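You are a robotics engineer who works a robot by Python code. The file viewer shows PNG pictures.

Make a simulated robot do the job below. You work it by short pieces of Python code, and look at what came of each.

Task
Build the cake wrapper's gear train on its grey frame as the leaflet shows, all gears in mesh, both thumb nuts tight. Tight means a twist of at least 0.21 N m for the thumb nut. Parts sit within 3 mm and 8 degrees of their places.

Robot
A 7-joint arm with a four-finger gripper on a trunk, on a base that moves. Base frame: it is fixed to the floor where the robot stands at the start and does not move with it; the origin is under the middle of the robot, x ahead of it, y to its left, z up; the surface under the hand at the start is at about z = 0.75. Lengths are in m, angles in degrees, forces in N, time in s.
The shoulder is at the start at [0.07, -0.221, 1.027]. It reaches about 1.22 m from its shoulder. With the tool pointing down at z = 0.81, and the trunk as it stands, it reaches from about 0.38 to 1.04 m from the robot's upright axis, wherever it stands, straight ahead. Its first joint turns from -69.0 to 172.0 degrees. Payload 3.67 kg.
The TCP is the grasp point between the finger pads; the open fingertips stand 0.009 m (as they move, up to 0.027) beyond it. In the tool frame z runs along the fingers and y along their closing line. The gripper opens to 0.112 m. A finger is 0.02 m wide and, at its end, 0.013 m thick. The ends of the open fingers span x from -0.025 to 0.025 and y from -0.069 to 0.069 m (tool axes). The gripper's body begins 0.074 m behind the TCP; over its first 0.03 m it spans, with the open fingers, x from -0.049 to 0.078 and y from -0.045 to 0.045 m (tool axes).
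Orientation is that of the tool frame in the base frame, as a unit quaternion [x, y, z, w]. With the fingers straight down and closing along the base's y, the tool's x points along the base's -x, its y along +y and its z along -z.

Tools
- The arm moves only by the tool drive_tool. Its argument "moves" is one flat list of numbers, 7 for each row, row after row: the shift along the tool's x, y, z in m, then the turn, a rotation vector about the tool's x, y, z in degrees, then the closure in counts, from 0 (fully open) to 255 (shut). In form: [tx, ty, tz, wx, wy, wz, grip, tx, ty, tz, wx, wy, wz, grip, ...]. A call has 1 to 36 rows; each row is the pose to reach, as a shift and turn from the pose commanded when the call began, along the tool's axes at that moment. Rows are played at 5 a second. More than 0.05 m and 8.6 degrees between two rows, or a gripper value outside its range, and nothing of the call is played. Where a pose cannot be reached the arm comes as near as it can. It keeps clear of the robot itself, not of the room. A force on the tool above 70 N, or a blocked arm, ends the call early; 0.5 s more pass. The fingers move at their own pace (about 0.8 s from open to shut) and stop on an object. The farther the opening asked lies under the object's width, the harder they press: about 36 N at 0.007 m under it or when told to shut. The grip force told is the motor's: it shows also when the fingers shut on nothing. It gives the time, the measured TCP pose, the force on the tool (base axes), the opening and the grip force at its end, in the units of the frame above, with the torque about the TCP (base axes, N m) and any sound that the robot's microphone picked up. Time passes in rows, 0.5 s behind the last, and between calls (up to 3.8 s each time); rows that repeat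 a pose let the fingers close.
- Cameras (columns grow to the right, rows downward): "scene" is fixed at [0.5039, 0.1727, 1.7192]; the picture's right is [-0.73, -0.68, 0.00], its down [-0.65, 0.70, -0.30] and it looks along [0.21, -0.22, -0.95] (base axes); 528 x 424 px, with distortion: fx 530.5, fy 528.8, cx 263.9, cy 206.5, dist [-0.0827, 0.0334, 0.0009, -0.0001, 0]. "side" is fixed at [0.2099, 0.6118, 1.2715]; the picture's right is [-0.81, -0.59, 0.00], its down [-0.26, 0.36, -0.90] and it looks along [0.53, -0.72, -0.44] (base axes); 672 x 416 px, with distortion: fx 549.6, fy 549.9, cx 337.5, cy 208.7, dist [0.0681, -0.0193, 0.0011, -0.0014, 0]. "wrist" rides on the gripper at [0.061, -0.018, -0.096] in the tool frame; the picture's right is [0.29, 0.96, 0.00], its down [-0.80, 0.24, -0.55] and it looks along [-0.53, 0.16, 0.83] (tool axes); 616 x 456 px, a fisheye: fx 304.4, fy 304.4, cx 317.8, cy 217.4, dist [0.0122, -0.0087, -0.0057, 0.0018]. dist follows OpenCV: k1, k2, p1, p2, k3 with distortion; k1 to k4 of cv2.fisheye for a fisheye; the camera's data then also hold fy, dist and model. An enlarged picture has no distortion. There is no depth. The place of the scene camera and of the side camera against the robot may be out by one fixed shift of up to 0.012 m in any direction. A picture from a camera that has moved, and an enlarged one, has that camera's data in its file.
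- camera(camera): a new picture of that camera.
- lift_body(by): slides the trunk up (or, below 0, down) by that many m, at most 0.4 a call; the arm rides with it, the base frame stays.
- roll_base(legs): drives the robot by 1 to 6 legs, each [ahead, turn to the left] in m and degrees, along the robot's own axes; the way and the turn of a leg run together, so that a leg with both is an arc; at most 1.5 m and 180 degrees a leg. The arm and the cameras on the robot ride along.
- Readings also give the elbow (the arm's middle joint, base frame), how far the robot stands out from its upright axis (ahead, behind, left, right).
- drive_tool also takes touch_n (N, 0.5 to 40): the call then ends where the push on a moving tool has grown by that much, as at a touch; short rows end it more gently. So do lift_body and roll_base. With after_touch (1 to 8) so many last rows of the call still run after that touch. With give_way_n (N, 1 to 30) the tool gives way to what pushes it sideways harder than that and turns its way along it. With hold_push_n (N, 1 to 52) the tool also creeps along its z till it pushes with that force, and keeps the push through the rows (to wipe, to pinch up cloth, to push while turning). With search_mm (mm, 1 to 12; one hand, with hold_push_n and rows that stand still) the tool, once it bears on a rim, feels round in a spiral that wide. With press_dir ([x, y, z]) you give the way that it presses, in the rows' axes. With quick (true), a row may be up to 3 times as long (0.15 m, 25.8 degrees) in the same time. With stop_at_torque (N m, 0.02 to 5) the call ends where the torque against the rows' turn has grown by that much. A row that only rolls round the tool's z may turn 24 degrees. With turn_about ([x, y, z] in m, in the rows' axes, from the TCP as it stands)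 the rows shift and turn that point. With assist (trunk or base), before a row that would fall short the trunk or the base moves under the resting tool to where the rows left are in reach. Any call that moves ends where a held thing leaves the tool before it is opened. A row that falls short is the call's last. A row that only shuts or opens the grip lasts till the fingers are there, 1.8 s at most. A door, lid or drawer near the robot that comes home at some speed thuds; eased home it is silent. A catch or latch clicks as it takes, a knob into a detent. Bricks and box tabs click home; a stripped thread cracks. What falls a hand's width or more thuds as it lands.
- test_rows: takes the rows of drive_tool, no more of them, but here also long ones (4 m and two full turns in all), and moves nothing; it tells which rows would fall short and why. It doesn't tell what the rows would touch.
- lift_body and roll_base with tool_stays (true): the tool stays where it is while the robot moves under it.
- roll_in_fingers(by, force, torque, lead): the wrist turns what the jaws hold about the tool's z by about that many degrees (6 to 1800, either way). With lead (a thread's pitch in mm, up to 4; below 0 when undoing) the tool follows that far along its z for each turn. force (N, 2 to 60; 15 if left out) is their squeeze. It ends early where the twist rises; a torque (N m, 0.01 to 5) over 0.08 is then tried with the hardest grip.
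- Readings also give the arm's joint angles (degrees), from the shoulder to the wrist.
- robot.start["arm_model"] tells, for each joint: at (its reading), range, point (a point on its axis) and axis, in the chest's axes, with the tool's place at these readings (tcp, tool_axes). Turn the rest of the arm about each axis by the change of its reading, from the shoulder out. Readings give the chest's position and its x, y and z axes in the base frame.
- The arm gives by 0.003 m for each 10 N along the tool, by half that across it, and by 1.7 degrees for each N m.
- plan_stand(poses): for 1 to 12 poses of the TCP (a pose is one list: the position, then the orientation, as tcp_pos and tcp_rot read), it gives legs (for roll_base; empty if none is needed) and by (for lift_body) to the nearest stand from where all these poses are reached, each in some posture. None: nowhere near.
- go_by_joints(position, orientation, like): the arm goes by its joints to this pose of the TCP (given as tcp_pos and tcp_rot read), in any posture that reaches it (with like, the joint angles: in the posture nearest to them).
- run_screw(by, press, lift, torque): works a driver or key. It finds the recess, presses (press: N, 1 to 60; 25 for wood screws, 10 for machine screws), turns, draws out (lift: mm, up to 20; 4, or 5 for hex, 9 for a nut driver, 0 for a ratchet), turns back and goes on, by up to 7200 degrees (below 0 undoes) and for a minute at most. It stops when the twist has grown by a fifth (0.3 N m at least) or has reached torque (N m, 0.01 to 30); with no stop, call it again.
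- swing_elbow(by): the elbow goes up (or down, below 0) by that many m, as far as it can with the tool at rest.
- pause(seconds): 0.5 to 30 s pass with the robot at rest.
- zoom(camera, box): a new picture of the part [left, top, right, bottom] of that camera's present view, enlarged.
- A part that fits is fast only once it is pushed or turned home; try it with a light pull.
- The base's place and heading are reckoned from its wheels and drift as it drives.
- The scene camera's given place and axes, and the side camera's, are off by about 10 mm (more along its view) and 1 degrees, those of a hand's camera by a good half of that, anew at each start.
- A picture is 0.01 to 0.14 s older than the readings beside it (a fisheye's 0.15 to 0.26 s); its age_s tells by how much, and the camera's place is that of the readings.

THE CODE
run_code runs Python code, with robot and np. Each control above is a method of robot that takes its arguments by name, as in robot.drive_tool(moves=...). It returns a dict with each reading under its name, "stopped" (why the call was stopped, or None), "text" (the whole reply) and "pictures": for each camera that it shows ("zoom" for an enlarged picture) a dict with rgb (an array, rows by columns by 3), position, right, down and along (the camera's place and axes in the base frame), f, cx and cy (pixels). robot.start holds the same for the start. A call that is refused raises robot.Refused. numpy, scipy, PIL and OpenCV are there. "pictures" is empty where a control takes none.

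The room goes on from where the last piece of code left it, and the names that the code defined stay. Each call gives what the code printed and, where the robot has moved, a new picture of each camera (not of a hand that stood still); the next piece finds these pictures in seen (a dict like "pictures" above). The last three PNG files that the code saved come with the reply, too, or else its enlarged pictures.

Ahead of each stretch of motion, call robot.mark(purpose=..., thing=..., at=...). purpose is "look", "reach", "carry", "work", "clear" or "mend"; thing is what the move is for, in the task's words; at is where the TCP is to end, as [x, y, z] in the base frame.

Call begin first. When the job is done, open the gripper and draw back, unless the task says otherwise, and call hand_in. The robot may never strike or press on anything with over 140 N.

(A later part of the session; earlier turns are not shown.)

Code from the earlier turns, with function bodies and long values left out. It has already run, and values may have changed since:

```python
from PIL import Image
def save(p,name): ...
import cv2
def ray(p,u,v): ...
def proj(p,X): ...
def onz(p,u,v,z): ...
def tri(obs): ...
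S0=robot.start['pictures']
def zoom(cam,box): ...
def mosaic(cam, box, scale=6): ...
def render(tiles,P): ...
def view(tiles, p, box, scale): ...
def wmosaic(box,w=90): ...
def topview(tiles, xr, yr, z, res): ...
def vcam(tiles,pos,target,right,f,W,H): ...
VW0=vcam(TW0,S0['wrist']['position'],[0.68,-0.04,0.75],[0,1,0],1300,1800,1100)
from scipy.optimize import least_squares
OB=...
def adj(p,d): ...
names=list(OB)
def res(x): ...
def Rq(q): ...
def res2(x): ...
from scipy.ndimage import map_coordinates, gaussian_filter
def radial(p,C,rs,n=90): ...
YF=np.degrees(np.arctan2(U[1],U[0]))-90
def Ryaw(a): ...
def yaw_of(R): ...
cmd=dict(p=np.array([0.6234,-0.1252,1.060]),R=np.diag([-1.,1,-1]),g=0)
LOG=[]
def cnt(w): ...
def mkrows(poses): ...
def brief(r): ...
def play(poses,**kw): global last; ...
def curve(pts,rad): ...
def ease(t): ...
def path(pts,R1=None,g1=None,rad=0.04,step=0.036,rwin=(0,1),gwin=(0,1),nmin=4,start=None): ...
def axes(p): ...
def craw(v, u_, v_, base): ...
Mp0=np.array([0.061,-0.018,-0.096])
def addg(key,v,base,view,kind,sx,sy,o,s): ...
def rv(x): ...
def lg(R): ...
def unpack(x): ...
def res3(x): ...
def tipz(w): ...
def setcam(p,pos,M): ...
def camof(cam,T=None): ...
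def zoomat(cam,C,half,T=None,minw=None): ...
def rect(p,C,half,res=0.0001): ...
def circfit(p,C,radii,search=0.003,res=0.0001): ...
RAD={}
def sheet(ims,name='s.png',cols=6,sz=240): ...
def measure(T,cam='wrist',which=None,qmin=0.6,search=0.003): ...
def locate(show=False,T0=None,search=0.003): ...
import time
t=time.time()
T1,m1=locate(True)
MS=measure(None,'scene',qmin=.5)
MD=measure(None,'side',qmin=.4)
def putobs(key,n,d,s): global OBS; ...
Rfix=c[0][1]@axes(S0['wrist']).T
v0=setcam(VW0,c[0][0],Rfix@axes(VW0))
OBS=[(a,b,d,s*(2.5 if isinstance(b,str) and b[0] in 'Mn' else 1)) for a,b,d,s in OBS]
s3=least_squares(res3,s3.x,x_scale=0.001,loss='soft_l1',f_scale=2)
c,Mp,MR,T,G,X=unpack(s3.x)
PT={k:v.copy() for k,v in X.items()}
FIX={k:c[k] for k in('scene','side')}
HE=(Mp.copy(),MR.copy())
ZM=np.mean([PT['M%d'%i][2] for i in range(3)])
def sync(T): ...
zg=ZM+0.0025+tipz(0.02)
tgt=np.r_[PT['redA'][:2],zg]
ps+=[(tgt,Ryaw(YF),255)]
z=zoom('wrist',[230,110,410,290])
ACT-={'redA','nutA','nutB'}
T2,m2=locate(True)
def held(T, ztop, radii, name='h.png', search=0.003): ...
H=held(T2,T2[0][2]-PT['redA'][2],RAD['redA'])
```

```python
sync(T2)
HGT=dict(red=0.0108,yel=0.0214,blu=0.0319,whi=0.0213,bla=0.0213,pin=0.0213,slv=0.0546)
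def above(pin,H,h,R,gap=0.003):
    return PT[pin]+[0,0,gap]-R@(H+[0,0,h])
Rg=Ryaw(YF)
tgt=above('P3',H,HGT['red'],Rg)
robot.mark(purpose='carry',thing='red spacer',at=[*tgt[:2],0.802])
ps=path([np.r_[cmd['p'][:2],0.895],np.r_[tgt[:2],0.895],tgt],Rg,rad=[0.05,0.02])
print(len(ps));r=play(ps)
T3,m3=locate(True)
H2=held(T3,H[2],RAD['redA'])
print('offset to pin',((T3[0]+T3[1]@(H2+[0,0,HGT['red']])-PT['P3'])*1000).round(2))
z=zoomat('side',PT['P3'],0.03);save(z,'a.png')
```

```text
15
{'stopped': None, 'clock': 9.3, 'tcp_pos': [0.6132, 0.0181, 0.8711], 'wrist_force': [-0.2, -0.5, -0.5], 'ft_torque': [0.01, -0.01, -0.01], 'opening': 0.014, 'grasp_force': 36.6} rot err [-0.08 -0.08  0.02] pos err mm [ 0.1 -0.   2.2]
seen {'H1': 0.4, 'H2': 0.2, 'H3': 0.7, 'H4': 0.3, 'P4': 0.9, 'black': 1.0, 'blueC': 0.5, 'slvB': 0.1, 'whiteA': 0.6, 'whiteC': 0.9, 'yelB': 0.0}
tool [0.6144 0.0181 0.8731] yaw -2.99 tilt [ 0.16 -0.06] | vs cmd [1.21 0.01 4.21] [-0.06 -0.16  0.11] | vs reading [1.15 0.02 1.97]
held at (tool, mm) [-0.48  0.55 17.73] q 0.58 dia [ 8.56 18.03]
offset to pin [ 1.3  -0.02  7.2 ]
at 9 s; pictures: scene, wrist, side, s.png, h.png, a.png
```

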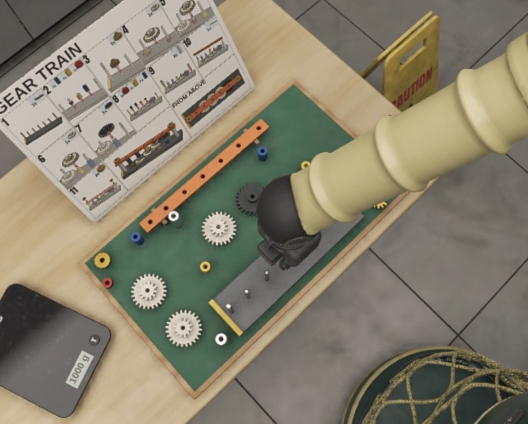

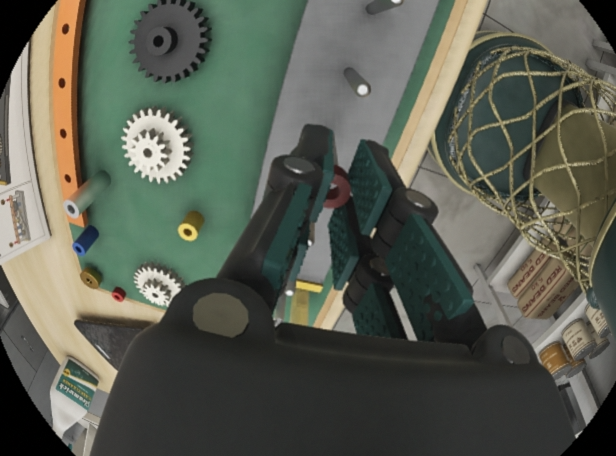

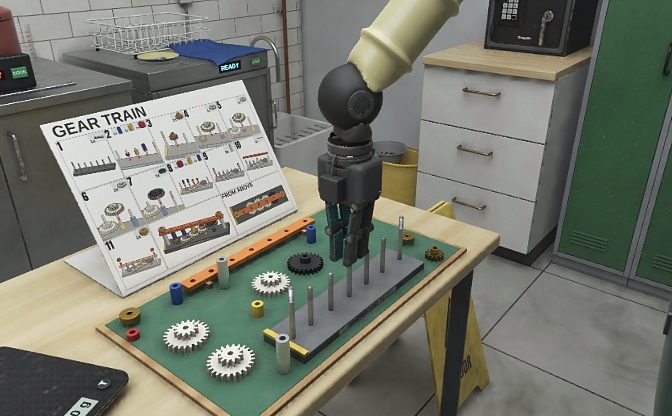

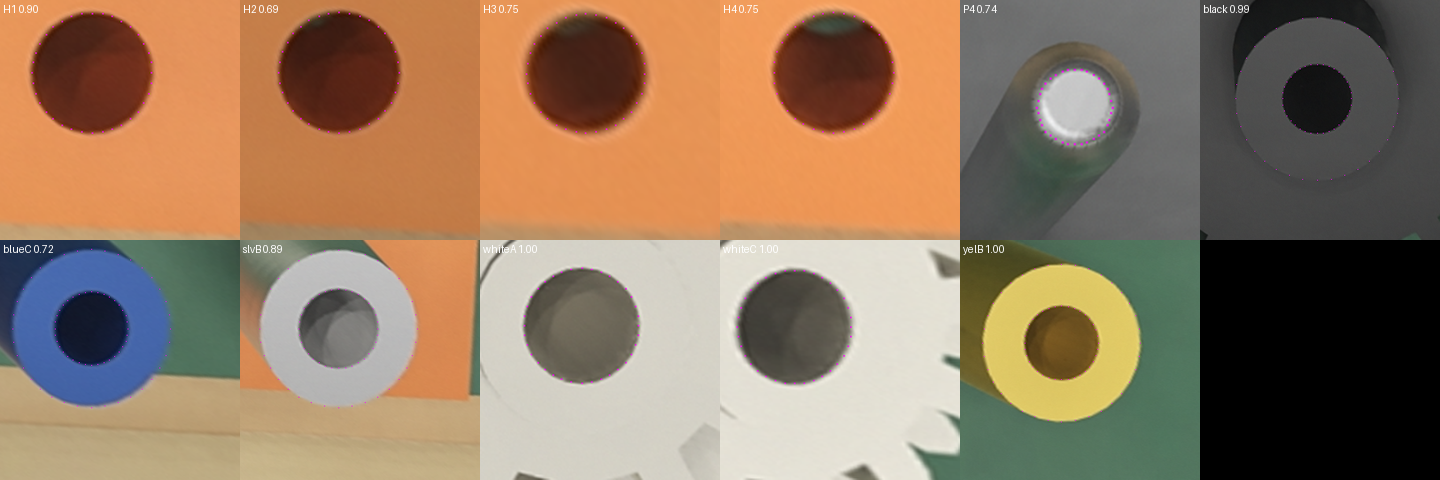

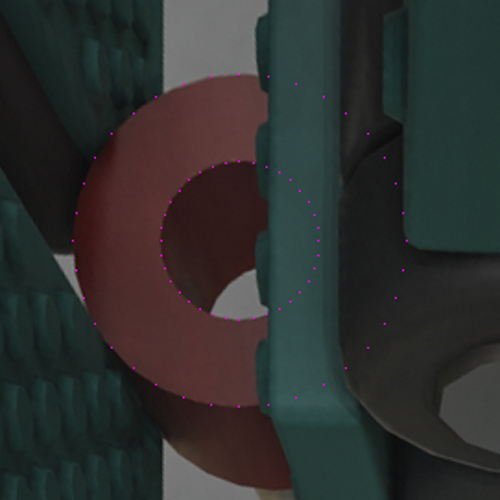

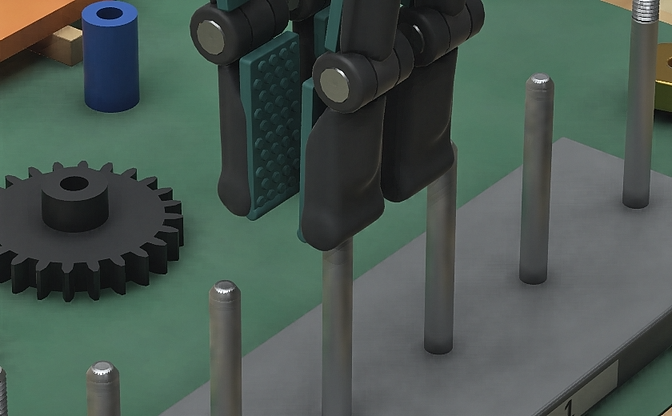

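```python
ZF=ZM+0.014
def insert_rows(T,H,h,pin,zseat,R,over=0.0005):
    sync(T)
    top=above(pin,H,h,R,0.0015);end=top.copy();end[2]+=zseat-over-(PT[pin][2]+0.0015)
    ps=[]
    if cmd['p'][2]<top[2]+0.001: top[2]=cmd['p'][2]-0.001
    ps.append((np.r_[top[:2],(cmd['p'][2]+top[2])/2],R,cmd['g']));ps.append((top,R,cmd['g']))
    z=top[2];k=0
    while z>end[2]+1e-6:
        rem=z-end[2];st=[0.002,0.003,0.004][k] if k<3 else 0.005
        st=min(st,max(0.0012,rem*0.5),rem);z-=st;k+=1
        ps.append((np.r_[top[:2],z],R,cmd['g']))
    return ps
ps=insert_rows(T3,H2,HGT['red'],'P3',ZF,Rg);print(len(ps))
r=play(ps,touch_n=8);print(r['text'])
T4,m4=locate(True)
H3=held(T4,H[2],RAD['redA'])
print('offset to pin',((T4[0]+T4[1]@(H3+[0,0,HGT['red']])-np.r_[PT['P3'][:2],ZF])*1000).round(2))
z=zoomat('side',np.r_[PT['P3'][:2],0.79],0.03);save(z,'a.png')
```

```text
19
{'stopped': "stopped in row 19: the force on the tool changed by as much as was asked; the commanded pose now lies on the row's line, as far along as the tool got", 'clock': 13.7, 'tcp_pos': [0.6133, 0.0184, 0.8001], 'wrist_force': [-0.7, 0.0, 1.1], 'ft_torque': [0.03, 0.02, 0.0], 'opening': 0.014, 'grasp_force': 35.7} rot err [-0.24  0.25 -0.14] pos err mm [0.2 0.3 0.3]
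clock: 13.7
tcp_pos: [0.6133, 0.0184, 0.8001]
tcp_rot: [-0.687, 0.727, 0.0, -0.003]
wrist_force: [-0.7, 0.0, 1.1]
ft_torque: [0.03, 0.02, 0.0]
opening: 0.014
grasp_force: 35.7
joint angles: [139.0, 2.1, 31.5, 115.8, -39.7, -35.3, -28.9]
elbow: [0.4337, -0.2221, 1.3983]
joints allow a turn about the tool's z of: [90.0, -170.0]
trunk travel left (down, up): [-0.475, 0.365]
robot x, y, heading: [0.0006, -0.0003, 0.1]
stands out: [0.68, 0.28, 0.3, 0.308]
chest position: [-0.0, 0.0002, 1.0269]
chest axes: [[1.0, 0.0, -0.0001], [0.0, 1.0, 0.0001], [0.0001, -0.0001, 1.0]]
stopped in row 19: the force on the tool changed by as much as was asked; the commanded pose now lies on the row's line, as far along as the tool got
seen {'H1': 0.7, 'P4': 0.5, 'black': 0.3, 'whiteA': 0.2, 'yelB': 0.7}
tool [0.6127 0.0189 0.7999] yaw -3.26 tilt [-0.12 -0.22] | vs cmd [-0.4   0.78  0.07] [-0.22  0.12 -0.16] | vs reading [-0.57  0.49 -0.19]
held at (tool, mm) [-0.52  0.57 17.73] q 0.22 dia [ 8.53 18.07]
offset to pin [-0.48  0.71 -0.43]
at 14 s; pictures: scene, wrist, side, s.png, h.png, a.png
```

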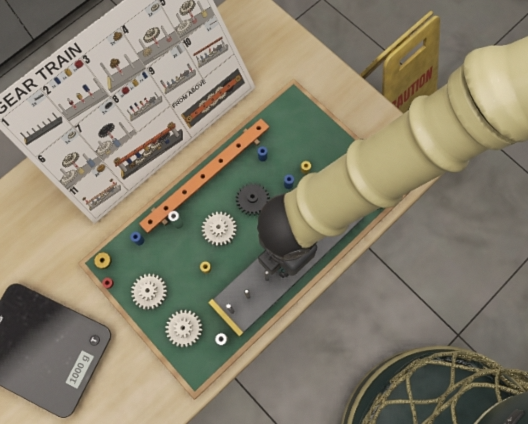

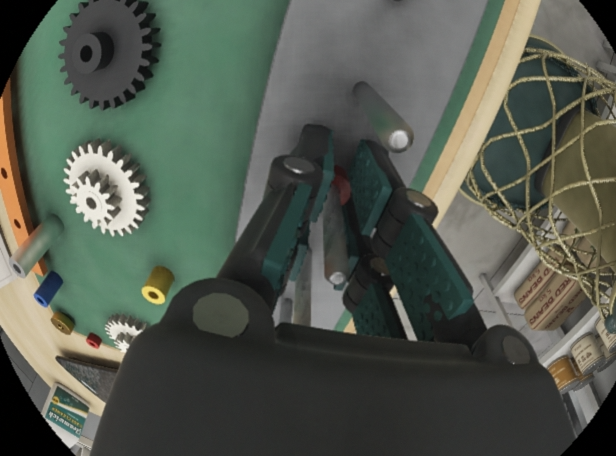

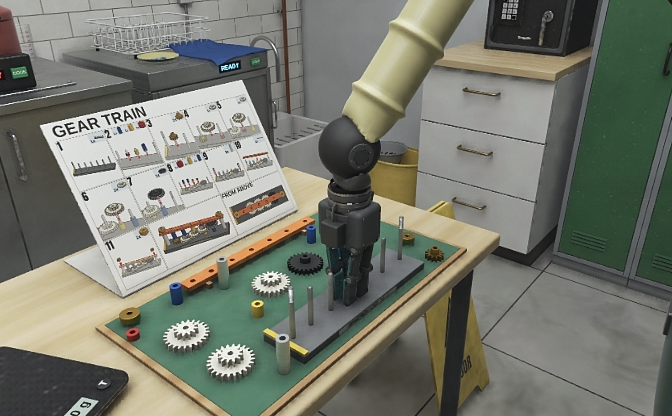

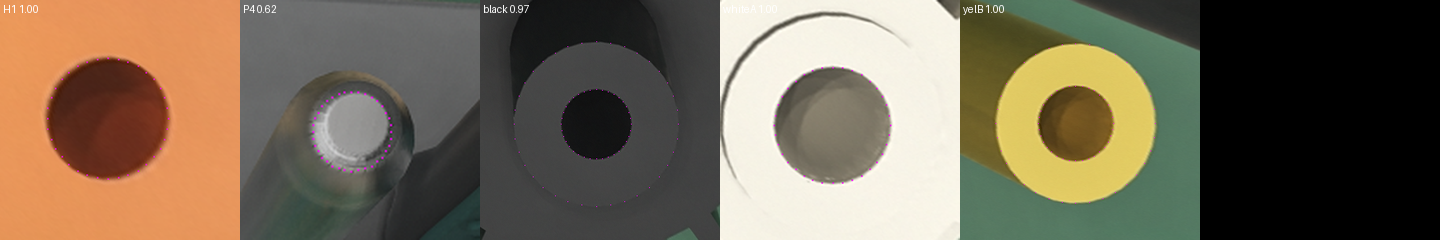

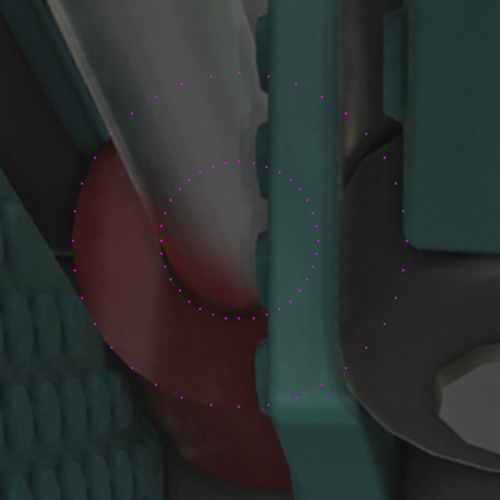

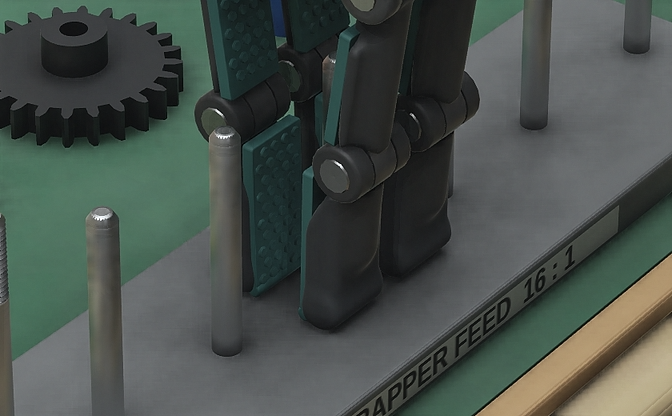

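```python
# rebuild the really commanded pose from the relative moves
pc,Rc=LOG[0][0]['p'].copy(),LOG[0][0]['R'].copy()
for Ts,(cm,_),Tm in zip([T[1],T2,T3],LOG[1:4],[T2,T3,T4]):
    pc=pc+Rc@Ts[1].T@(cm['p']-Ts[0]);Rc=Rc@Ts[1].T@cm['R']
    print(((Tm[0]-pc)*1000).round(2),np.degrees(lg(Tm[1]@Rc.T)).round(2),np.degrees(lg(Rc@Rg.T)).round(2))
cmd['R']=Rc
def sync(T): cmd['p']=T[0].copy()
sync(T4)
ZF=ZM+0.0138
def leave_and_hover(name,w_open,w_next,R,zsafe=0.895,zh=None,thing=None,thing0=None,dz=0.0,xy=None):
    p=cmd['p'].copy()
    robot.mark(purpose='clear',thing=thing0,at=[*p[:2],zsafe])
    play([(p,cmd['R'],cnt(w_open))])
zh=0.7687+0.0108+0.012+0.027
def go_next(name,w_open,w_next,R,thing,zsafe=0.90,zh=None,xy=None,rad=(0.025,0.04),rwin=(0.25,0.95)):
    p=cmd['p'].copy();xy=PT[name][:2] if xy is None else xy
    zh=zh or PT[name][2]+0.008+0.027
    ps=[(p,cmd['R'],cnt(w_open))]
    ps+=path([np.r_[p[:2],zsafe],np.r_[xy,zsafe],np.r_[xy,zh]],R,cnt(w_next),rad=list(rad),rwin=rwin,gwin=(.35,.8),start=ps[0])
    robot.mark(purpose='reach',thing=thing,at=[*xy,zh-0.015])
    print(len(ps));return play(ps)
r=go_next('yelA',0.030,0.030,Rg,'yellow spacer')
T5,m5=locate(True)
z=zoomat('side',np.r_[PT['P3'][:2],0.79],0.03);save(z,'a.png')
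ms=measure(None,'scene',['P0','P1','P2','P3','P4','P5','P6'],qmin=.4)
print({n:((f['X']-PT[n])[:2]*1000).round(2) for n,f in ms.items()})
```

```text
[-0.23  1.54 -1.1 ] [ 0.21 -0.05  0.11] [ 0.05 -0.06  0.14]
[0.51 1.08 3.76] [ 0.14 -0.22  0.22] [-0.21  0.05 -0.11]
[0.38 2.04 3.82] [-0.08 -0.1   0.06] [-0.14  0.22 -0.22]
17
{'stopped': None, 'clock': 17.8, 'tcp_pos': [0.7086, -0.1432, 0.8129], 'wrist_force': [0.3, -0.3, 0.2], 'ft_torque': [-0.02, -0.03, 0.02], 'opening': 0.0295, 'grasp_force': 0.1} rot err [-0.24  0.25 -0.14] pos err mm [-0.6 -1.3 -1.3]
seen {'H4': 0.2, 'H5': 0.4, 'H6': 0.2, 'blueA': 0.2, 'blueB': 0.2, 'pinion': 0.1, 'yelA': 0.1}
tool [ 0.7083 -0.1423  0.8144] yaw -3.25 tilt [-0.15 -0.16] | vs cmd [-0.84 -0.33  0.18] [-0.16  0.15 -0.15] | vs reading [-0.27  0.94  1.51]
{'P0': array([-0.02, -0.06]), 'P1': array([ 0.03, -0.05]), 'P2': array([-0.02,  0.  ]), 'P3': array([-0.05, -0.03]), 'P4': array([-0.  ,  0.06]), 'P5': array([-0.01,  0.03]), 'P6': array([ 0.04, -0.04])}
at 18 s; pictures: scene, wrist, side, s.png, a.png
```

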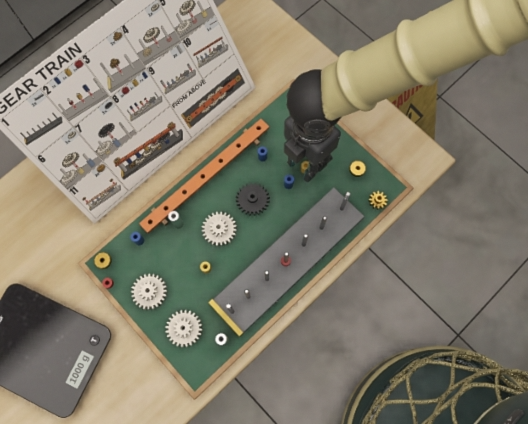

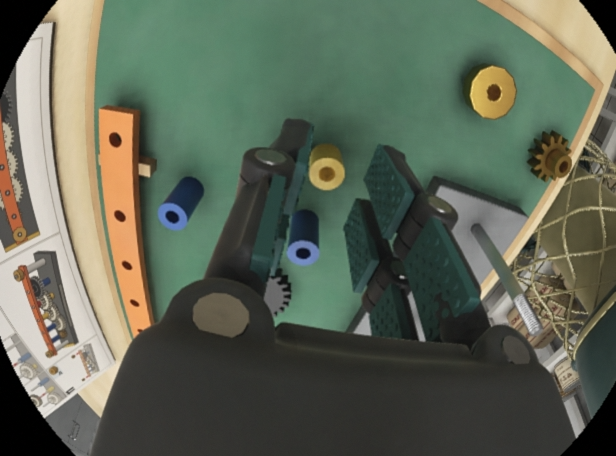

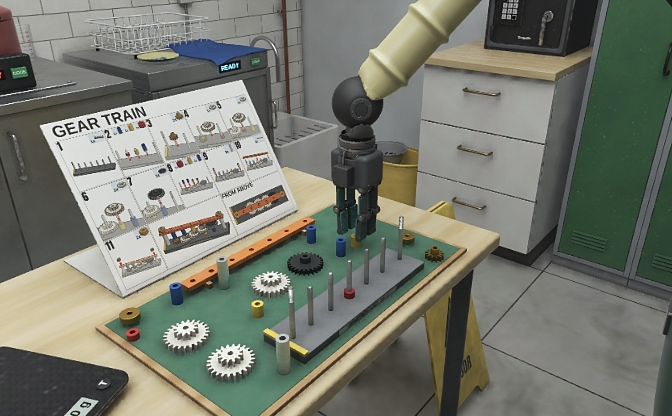

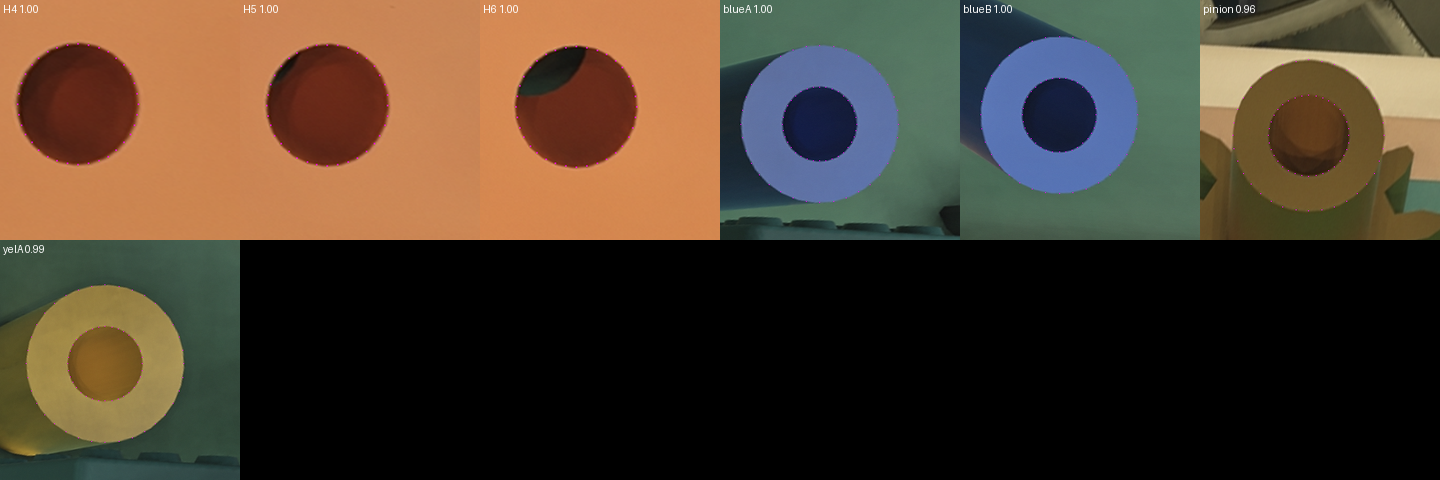

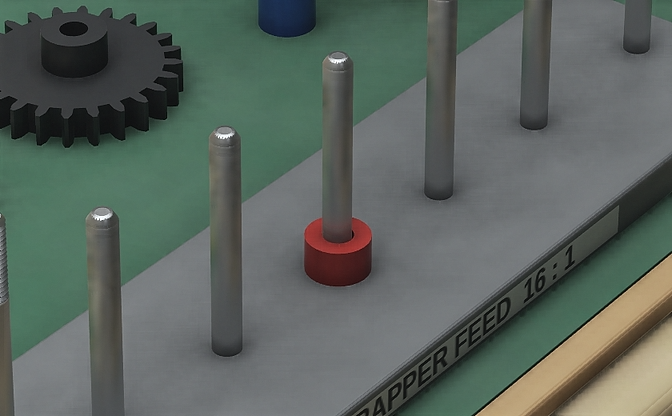

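```python
def grip_down(name,lift,R,w=0.02,g=255):
    tgt=np.r_[PT[name][:2],ZM+lift+tipz(w)]
    ps=path([tgt],R,step=0.014,nmin=3)+[(tgt,R,g)]
    return play(ps)
def after_grip(name,radii=None):
    global H,Tg
    ACT.discard(name)
    Tg,_=locate()
    H=held(Tg,Tg[0][2]-PT[name][2],radii or RAD[name]);sync(Tg)
def carry(name,pin,R,thing,zseat,zsafe=None,gap=0.004,rad=(0.05,0.02),rwin=(0.15,0.85)):
    global Th,H2
    h=HGT[name[:3]];tgt=above(pin,H,h,R,gap);zs=zsafe or tgt[2]+0.022
    robot.mark(purpose='carry',thing=thing,at=[*tgt[:2],zseat+h+H[2]])
    play(path([np.r_[cmd['p'][:2],zs],np.r_[tgt[:2],zs],tgt],R,rad=list(rad),rwin=rwin))
    Th,_=locate(True,search=0.004)
    H2=held(Th,H[2],RAD[name])
    print('offset to pin',((Th[0]+Th[1]@(H2+[0,0,h])-PT[pin])*1000).round(2))
sync(T5)
grip_down('yelA',0.006,Rg)
after_grip('yelA')
assert 0.012<last['opening']<0.017
carry('yelA','P4',Rg,'yellow spacer',ZF)
z=zoomat('side',PT['P4'],0.03);save(z,'a.png')
```

```text
{'stopped': None, 'clock': 19.3, 'tcp_pos': [0.708, -0.1418, 0.7887], 'wrist_force': [0.3, -0.7, -0.7], 'ft_torque': [-0.01, -0.02, -0.01], 'opening': 0.014, 'grasp_force': 36.0} rot err [ 0.24 -0.09 -0.23] pos err mm [-1.2  0.1 -1.7]
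seen {'H3': 0.1, 'H4': 0.1, 'H5': 0.1, 'H6': 0.4, 'blueA': 0.4, 'blueB': 0.3, 'pinion': 0.1}
tool [ 0.7089 -0.1419  0.789 ] yaw -3.27 tilt [0.24 0.26] | vs cmd [-0.25  0.06 -1.37] [ 0.26 -0.24 -0.17] | vs reading [ 0.93 -0.07  0.31]
held at (tool, mm) [-0.16  0.57  9.78] q 0.67 dia [ 8.61 18.12]
{'stopped': None, 'clock': 22.0, 'tcp_pos': [0.6116, -0.0286, 0.8734], 'wrist_force': [1.2, 0.3, 0.6], 'ft_torque': [-0.03, -0.01, 0.03], 'opening': 0.014, 'grasp_force': 36.0} rot err [ 0.24 -0.09 -0.14] pos err mm [ 0.9 -1.3  0.9]
seen {'H1': 0.2, 'H2': 0.3, 'H3': 0.0, 'H4': 0.2, 'H5': 0.6, 'P5': 1.4, 'black': 0.3, 'blueA': 0.5, 'blueC': 0.2, 'redB': 0.7, 'slvB': 0.2, 'whiteA': 0.2, 'whiteC': 0.4, 'yelB': 0.7}
tool [ 0.6122 -0.0278  0.874 ] yaw -3.31 tilt [0.2  0.19] | vs cmd [ 1.46 -0.5   1.43] [ 0.19 -0.2  -0.21] | vs reading [0.56 0.79 0.57]
held at (tool, mm) [-0.2   0.48  9.78] q 0.69 dia [ 8.56 18.1 ]
offset to pin [ 1.66 -0.36  5.43]
at 22 s; pictures: scene, wrist, side, s.png, h.png, a.png
```

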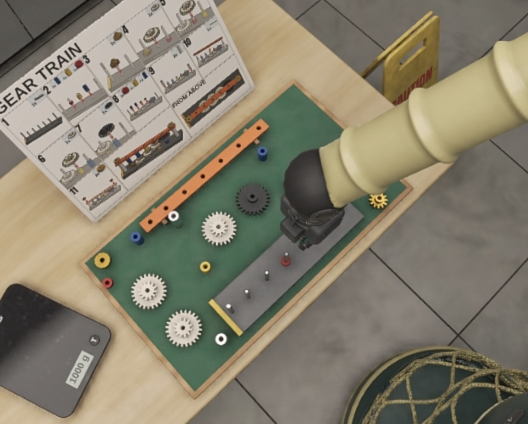

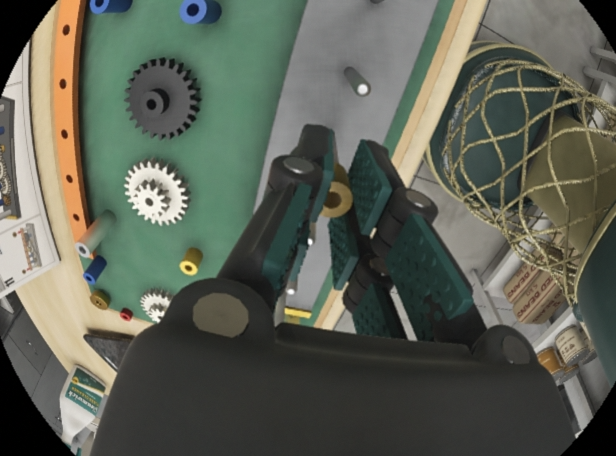

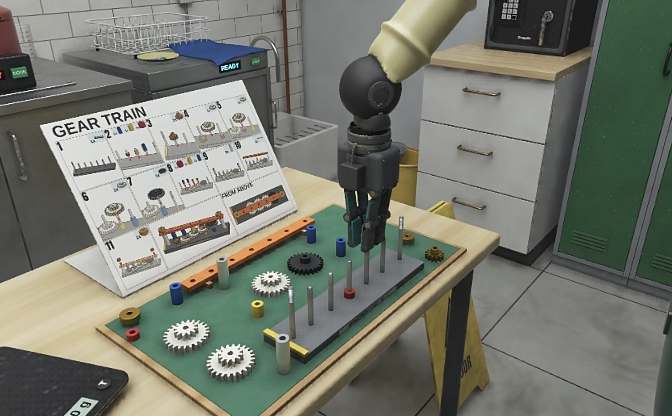

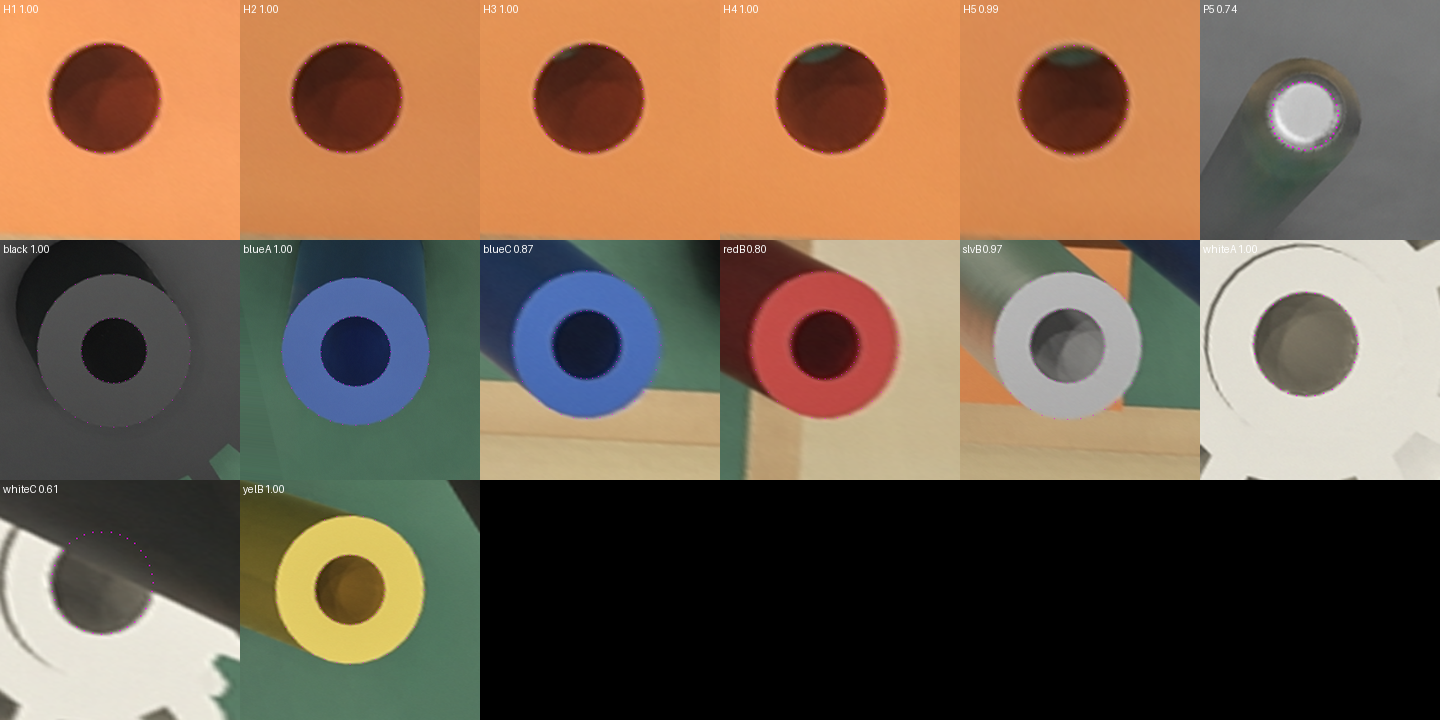

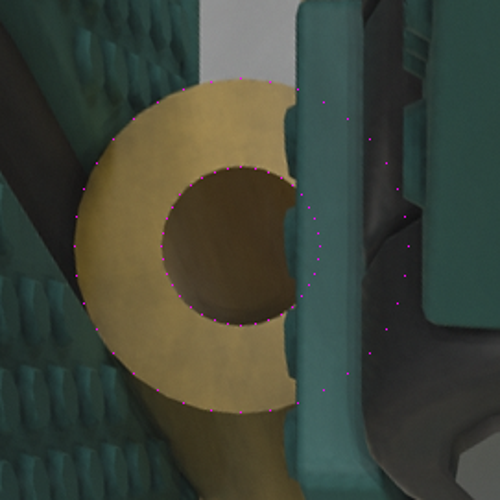

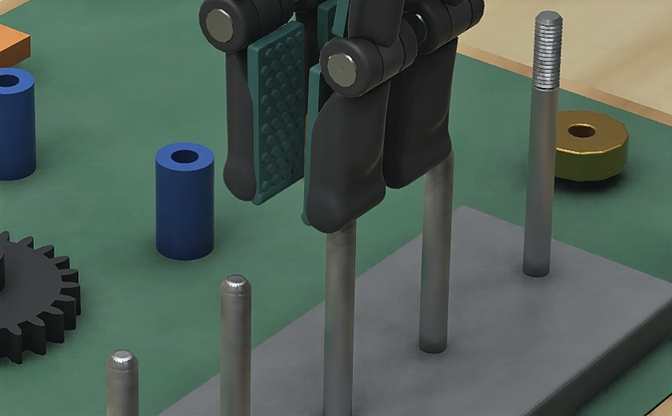

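```python
def insert(name,pin,zseat,R,touch=8):
    global Ti
    h=HGT[name[:3]]
    ps=insert_rows(Th,H2,h,pin,zseat,R);print('rows',len(ps))
    r=play(ps,touch_n=touch)
    Ti,_=locate()
    off=(Ti[0]+Ti[1]@(H2+[0,0,h])-np.r_[PT[pin][:2],zseat])*1000
    print('offset to seat',off.round(2));sync(Ti)
    return abs(off[2])<1.3
def go_grip(name,w_open,w_next,R,thing,lift,zsafe=0.90,w=0.02,rad=(0.025,0.04),rwin=(0.25,0.8),xy=None,g=255):
    p=cmd['p'].copy();xy=PT[name][:2] if xy is None else xy
    tgt=np.r_[xy,ZM+lift+tipz(w)]
    ps=[(p,cmd['R'],cnt(w_open))]
    ps+=path([np.r_[p[:2],zsafe],np.r_[xy,zsafe],tgt],R,cnt(w_next),rad=list(rad),rwin=rwin,gwin=(.35,.7),start=ps[0])
    ps+=[ps[-1],(tgt,R,g)]
    robot.mark(purpose='reach',thing=thing,at=list(tgt))
    print(len(ps));return play(ps)
def placed(name,pin,ztop):
    PT[name+'_on']=np.r_[PT[pin][:2],ztop]
ok=insert('yelA','P4',ZF,Rg)
assert ok
go_grip('blueA',0.028,0.032,Rg,'blue spacer',0.012)
after_grip('blueA')
assert 0.012<last['opening']<0.017
carry('blueA','P5',Rg,'blue spacer',ZF)
z=zoomat('side',PT['P4']-[0,0,0.02],0.05);save(z,'a.png')
```

```text
rows 19
{'stopped': "stopped in row 11: the force on the tool changed by as much as was asked; the commanded pose now lies on the row's line, as far along as the tool got", 'clock': 24.6, 'tcp_pos': [0.6108, -0.0277, 0.8408], 'wrist_force': [4.4, -0.4, -0.5], 'ft_torque': [0.01, -0.07, 0.01], 'opening': 0.014, 'grasp_force': 35.6} rot err [ 0.16 -0.17 -0.23] pos err mm [ 0.2 -0.4 38.5]
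seen {'H1': 0.3, 'H2': 0.3, 'H3': 0.0, 'H4': 0.5, 'H5': 0.5, 'P3': 0.6, 'P5': 1.5, 'black': 0.7, 'blueA': 0.4, 'slvB': 0.1, 'whiteA': 0.3, 'yelB': 0.8}
tool [ 0.6099 -0.0269  0.841 ] yaw -3.30 tilt [0.36 0.2 ] | vs cmd [-0.72  0.45 38.74] [ 0.2  -0.36 -0.2 ] | vs reading [-0.91  0.8   0.22]
offset to seat [-0.53  0.56 38.23]
Traceback (most recent call last):
  File "code17", line 22, in <module>
    assert ok
           ^^
AssertionError
at 25 s; pictures: scene, wrist, side, 322_zoom.png, 323_zoom.png, 324_zoom.png
```

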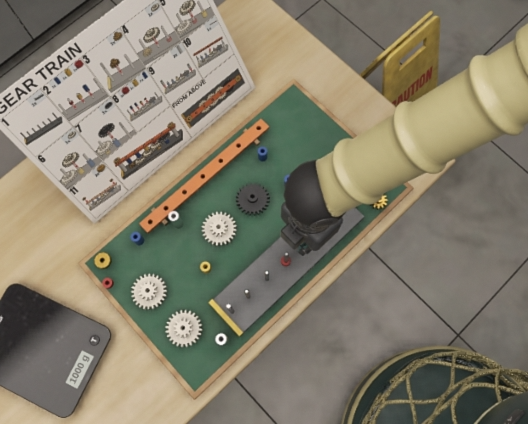

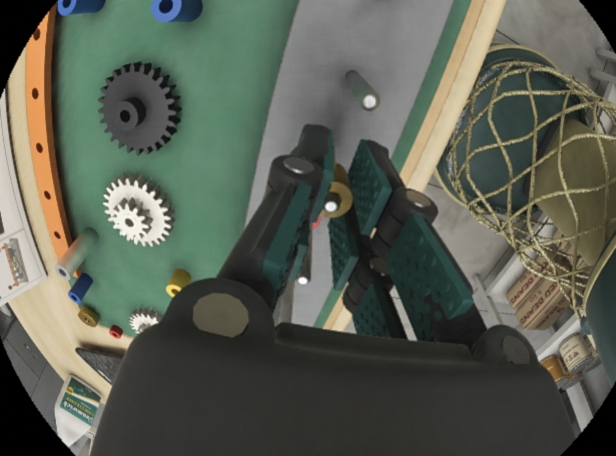

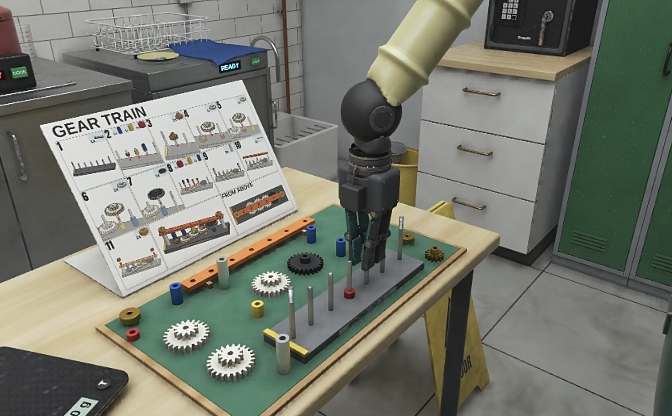

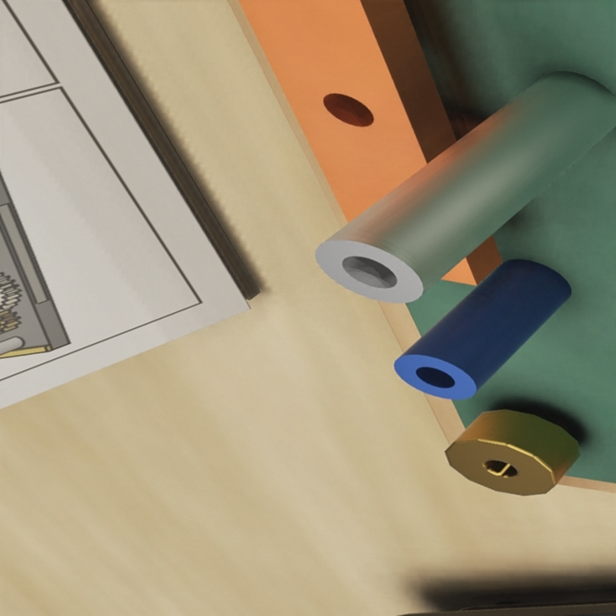

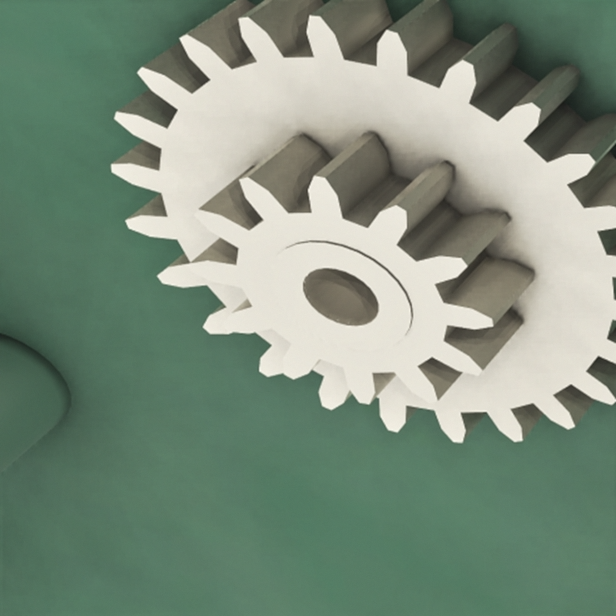

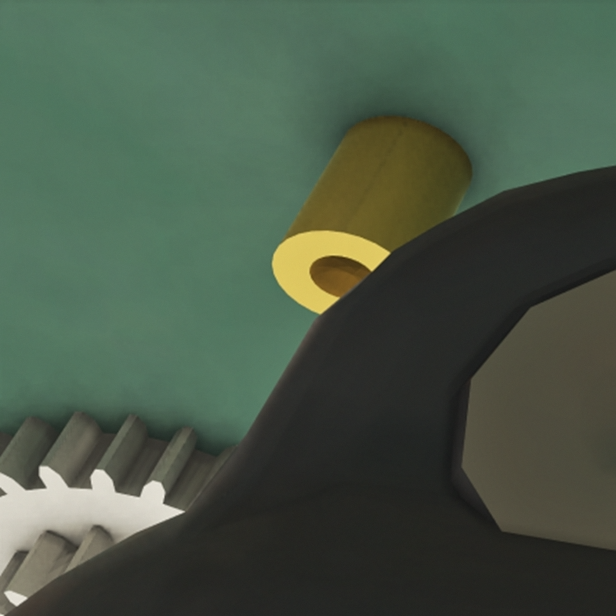

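```python
def fcheck():
    ms=measure(None,'scene',['P0','P1','P2','P3','P4','P5','P6'],qmin=.5,search=0.002)
    print('pins moved',{n:((f['X']-PT[n])[:2]*1000).round(2).tolist() for n,f in ms.items()})
fcheck()
def down_rows(xy,z0,z1,R,k=0):
    ps=[];z=z0
    while z>z1+1e-6:
        rem=z-z1;st=[0.002,0.003,0.004][k] if k<3 else 0.005
        st=min(st,max(0.0012,rem*0.5),rem);z-=st;k+=1
        ps.append((np.r_[xy,z],R,cmd['g']))
    return ps
ps=down_rows(cmd['p'][:2]+[0.0007,0],cmd['p'][2],cmd['p'][2]-0.0387,Rg)
r=play(ps,touch_n=12,give_way_n=3);print(r['text'])
Ti,_=locate(True)
print('offset to seat',((Ti[0]+Ti[1]@(H2+[0,0,HGT['yel']])-np.r_[PT['P4'][:2],ZF])*1000).round(2))
fcheck()
```

```text
pins moved {'P0': [-0.06, -0.06], 'P1': [-0.02, -0.03], 'P2': [-0.05, 0.08], 'P3': [-0.08, 0.12]}
{'stopped': None, 'clock': 27.2, 'tcp_pos': [0.6094, -0.0273, 0.801], 'wrist_force': [4.1, 0.6, 0.5], 'ft_torque': [-0.02, -0.05, 0.0], 'opening': 0.014, 'grasp_force': 35.7} rot err [ 0.24 -0.25 -0.23] pos err mm [-1.2 -0.4 -1.3]
clock: 27.2
tcp_pos: [0.6094, -0.0273, 0.801]
tcp_rot: [-0.686, 0.727, 0.0, 0.003]
wrist_force: [4.1, 0.6, 0.5]
ft_torque: [-0.02, -0.05, 0.0]
opening: 0.014
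grasp_force: 35.7
joint angles: [140.4, 5.6, 28.4, 118.9, -41.7, -33.6, -30.6]
elbow: [0.4264, -0.2557, 1.4083]
joints allow a turn about the tool's z of: [110.0, -160.0]
trunk travel left (down, up): [-0.475, 0.365]
robot x, y, heading: [0.0006, -0.0003, 0.1]
stands out: [0.676, 0.28, 0.3, 0.339]
chest position: [0.0004, 0.0003, 1.0263]
chest axes: [[1.0, 0.0, -0.0003], [0.0, 1.0, 0.0002], [0.0003, -0.0002, 1.0]]
seen {'P5': 0.2, 'black': 0.2, 'blueA': 0.2, 'whiteA': 0.1}
tool [ 0.6098 -0.0268  0.8035] yaw -3.31 tilt [0.3  0.22] | vs cmd [-0.83  0.08  1.21] [ 0.22 -0.29 -0.21] | vs reading [0.36 0.48 2.53]
offset to seat [-0.69  0.65  0.75]
pins moved {'P0': [-0.12, -0.07], 'P1': [-0.07, -0.01], 'P2': [-0.12, 0.06], 'P3': [-0.15, 0.15]}
at 27 s; pictures: scene, wrist, side, s.png
```

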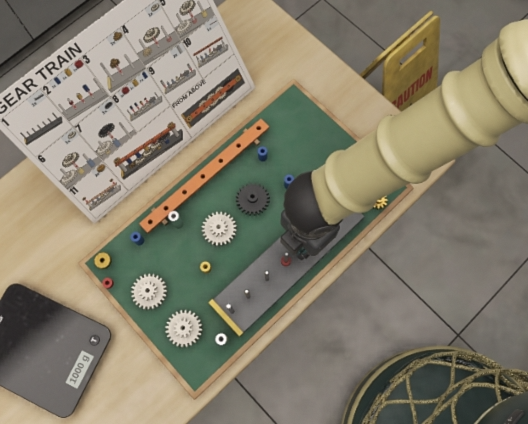

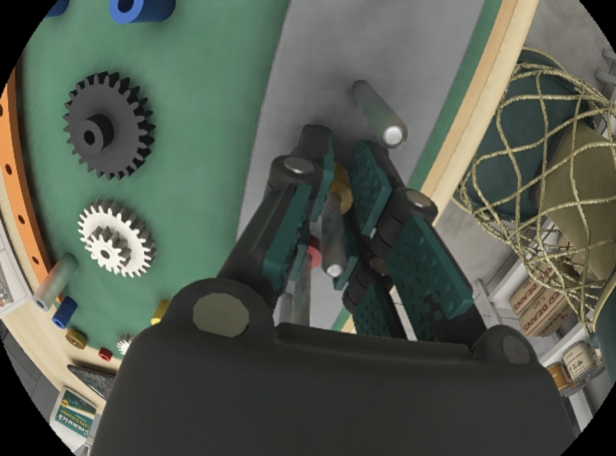

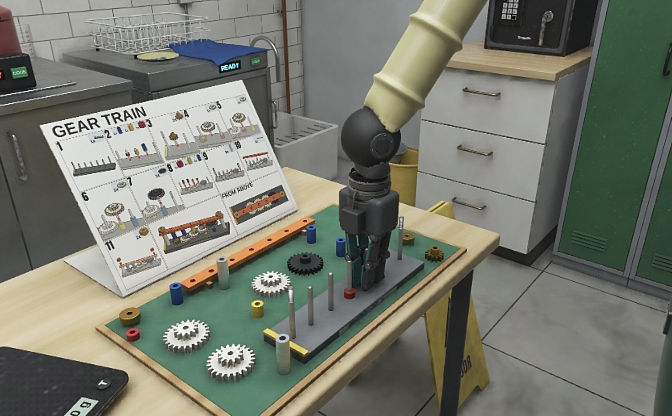

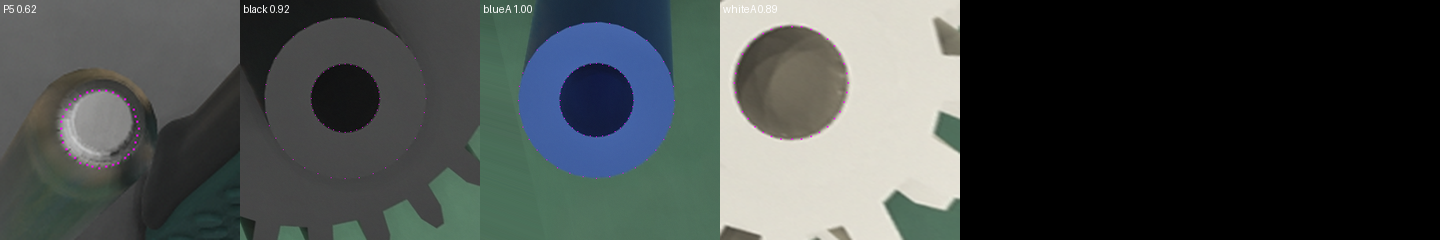

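```python
sync(Ti)
go_grip('blueA',0.028,0.032,Rg,'blue spacer',0.014)
after_grip('blueA')
assert 0.012<last['opening']<0.017
fcheck()
carry('blueA','P5',Rg,'blue spacer',ZF)
z=zoomat('side',PT['P4']-[0,0,0.02],0.05);save(z,'a.png')
```

```text
16
{'stopped': None, 'clock': 31.5, 'tcp_pos': [0.7096, -0.0959, 0.7978], 'wrist_force': [-0.1, -0.3, -0.1], 'ft_torque': [-0.04, -0.02, -0.01], 'opening': 0.014, 'grasp_force': 35.8} rot err [-0.07  0.25 -0.14] pos err mm [-2.   1.1 -0.6]
seen {'H2': 0.4, 'H3': 0.1, 'H4': 0.3, 'H5': 0.2, 'H6': 0.2, 'blueB': 0.1, 'pinion': 0.2}
tool [ 0.7094 -0.0956  0.798 ] yaw -3.25 tilt [-0.15 -0.02] | vs cmd [-2.15  1.38 -0.42] [-0.02  0.15 -0.15] | vs reading [-0.17  0.32  0.15]
held at (tool, mm) [ 0.46 -0.99  8.22] q 0.85 dia [ 8.54 18.07]
pins moved {'P0': [-0.13, -0.07], 'P1': [-0.08, -0.05], 'P2': [-0.13, 0.02], 'P3': [-0.17, -0.0], 'P4': [-0.15, 0.06], 'P5': [-0.13, -0.02], 'P6': [-0.1, -0.05]}
{'stopped': None, 'clock': 33.9, 'tcp_pos': [0.606, -0.0757, 0.8806], 'wrist_force': [-0.6, -0.1, -0.4], 'ft_torque': [0.01, 0.03, 0.01], 'opening': 0.014, 'grasp_force': 35.9} rot err [-0.07  0.25 -0.14] pos err mm [-0.7 -3.4 -1. ]
seen {'H1': 0.1, 'H2': 0.2, 'H3': 0.3, 'H4': 0.4, 'H5': 0.3, 'H6': 0.3, 'P6': 0.3, 'black': 0.3, 'blueB': 0.4, 'slvB': 0.3, 'whiteA': 0.6}
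tool [ 0.6077 -0.0741  0.8823] yaw -3.23 tilt [-0.17 -0.07] | vs cmd [ 1.06 -1.81  0.7 ] [-0.07  0.17 -0.13] | vs reading [1.73 1.6  1.67]
held at (tool, mm) [-0.15  0.12  8.22] q 0.58 dia [ 8.5  17.99]
offset to pin [-0.13 -1.19  4.7 ]
at 34 s; pictures: scene, wrist, side, s.png, h.png, a.png
```

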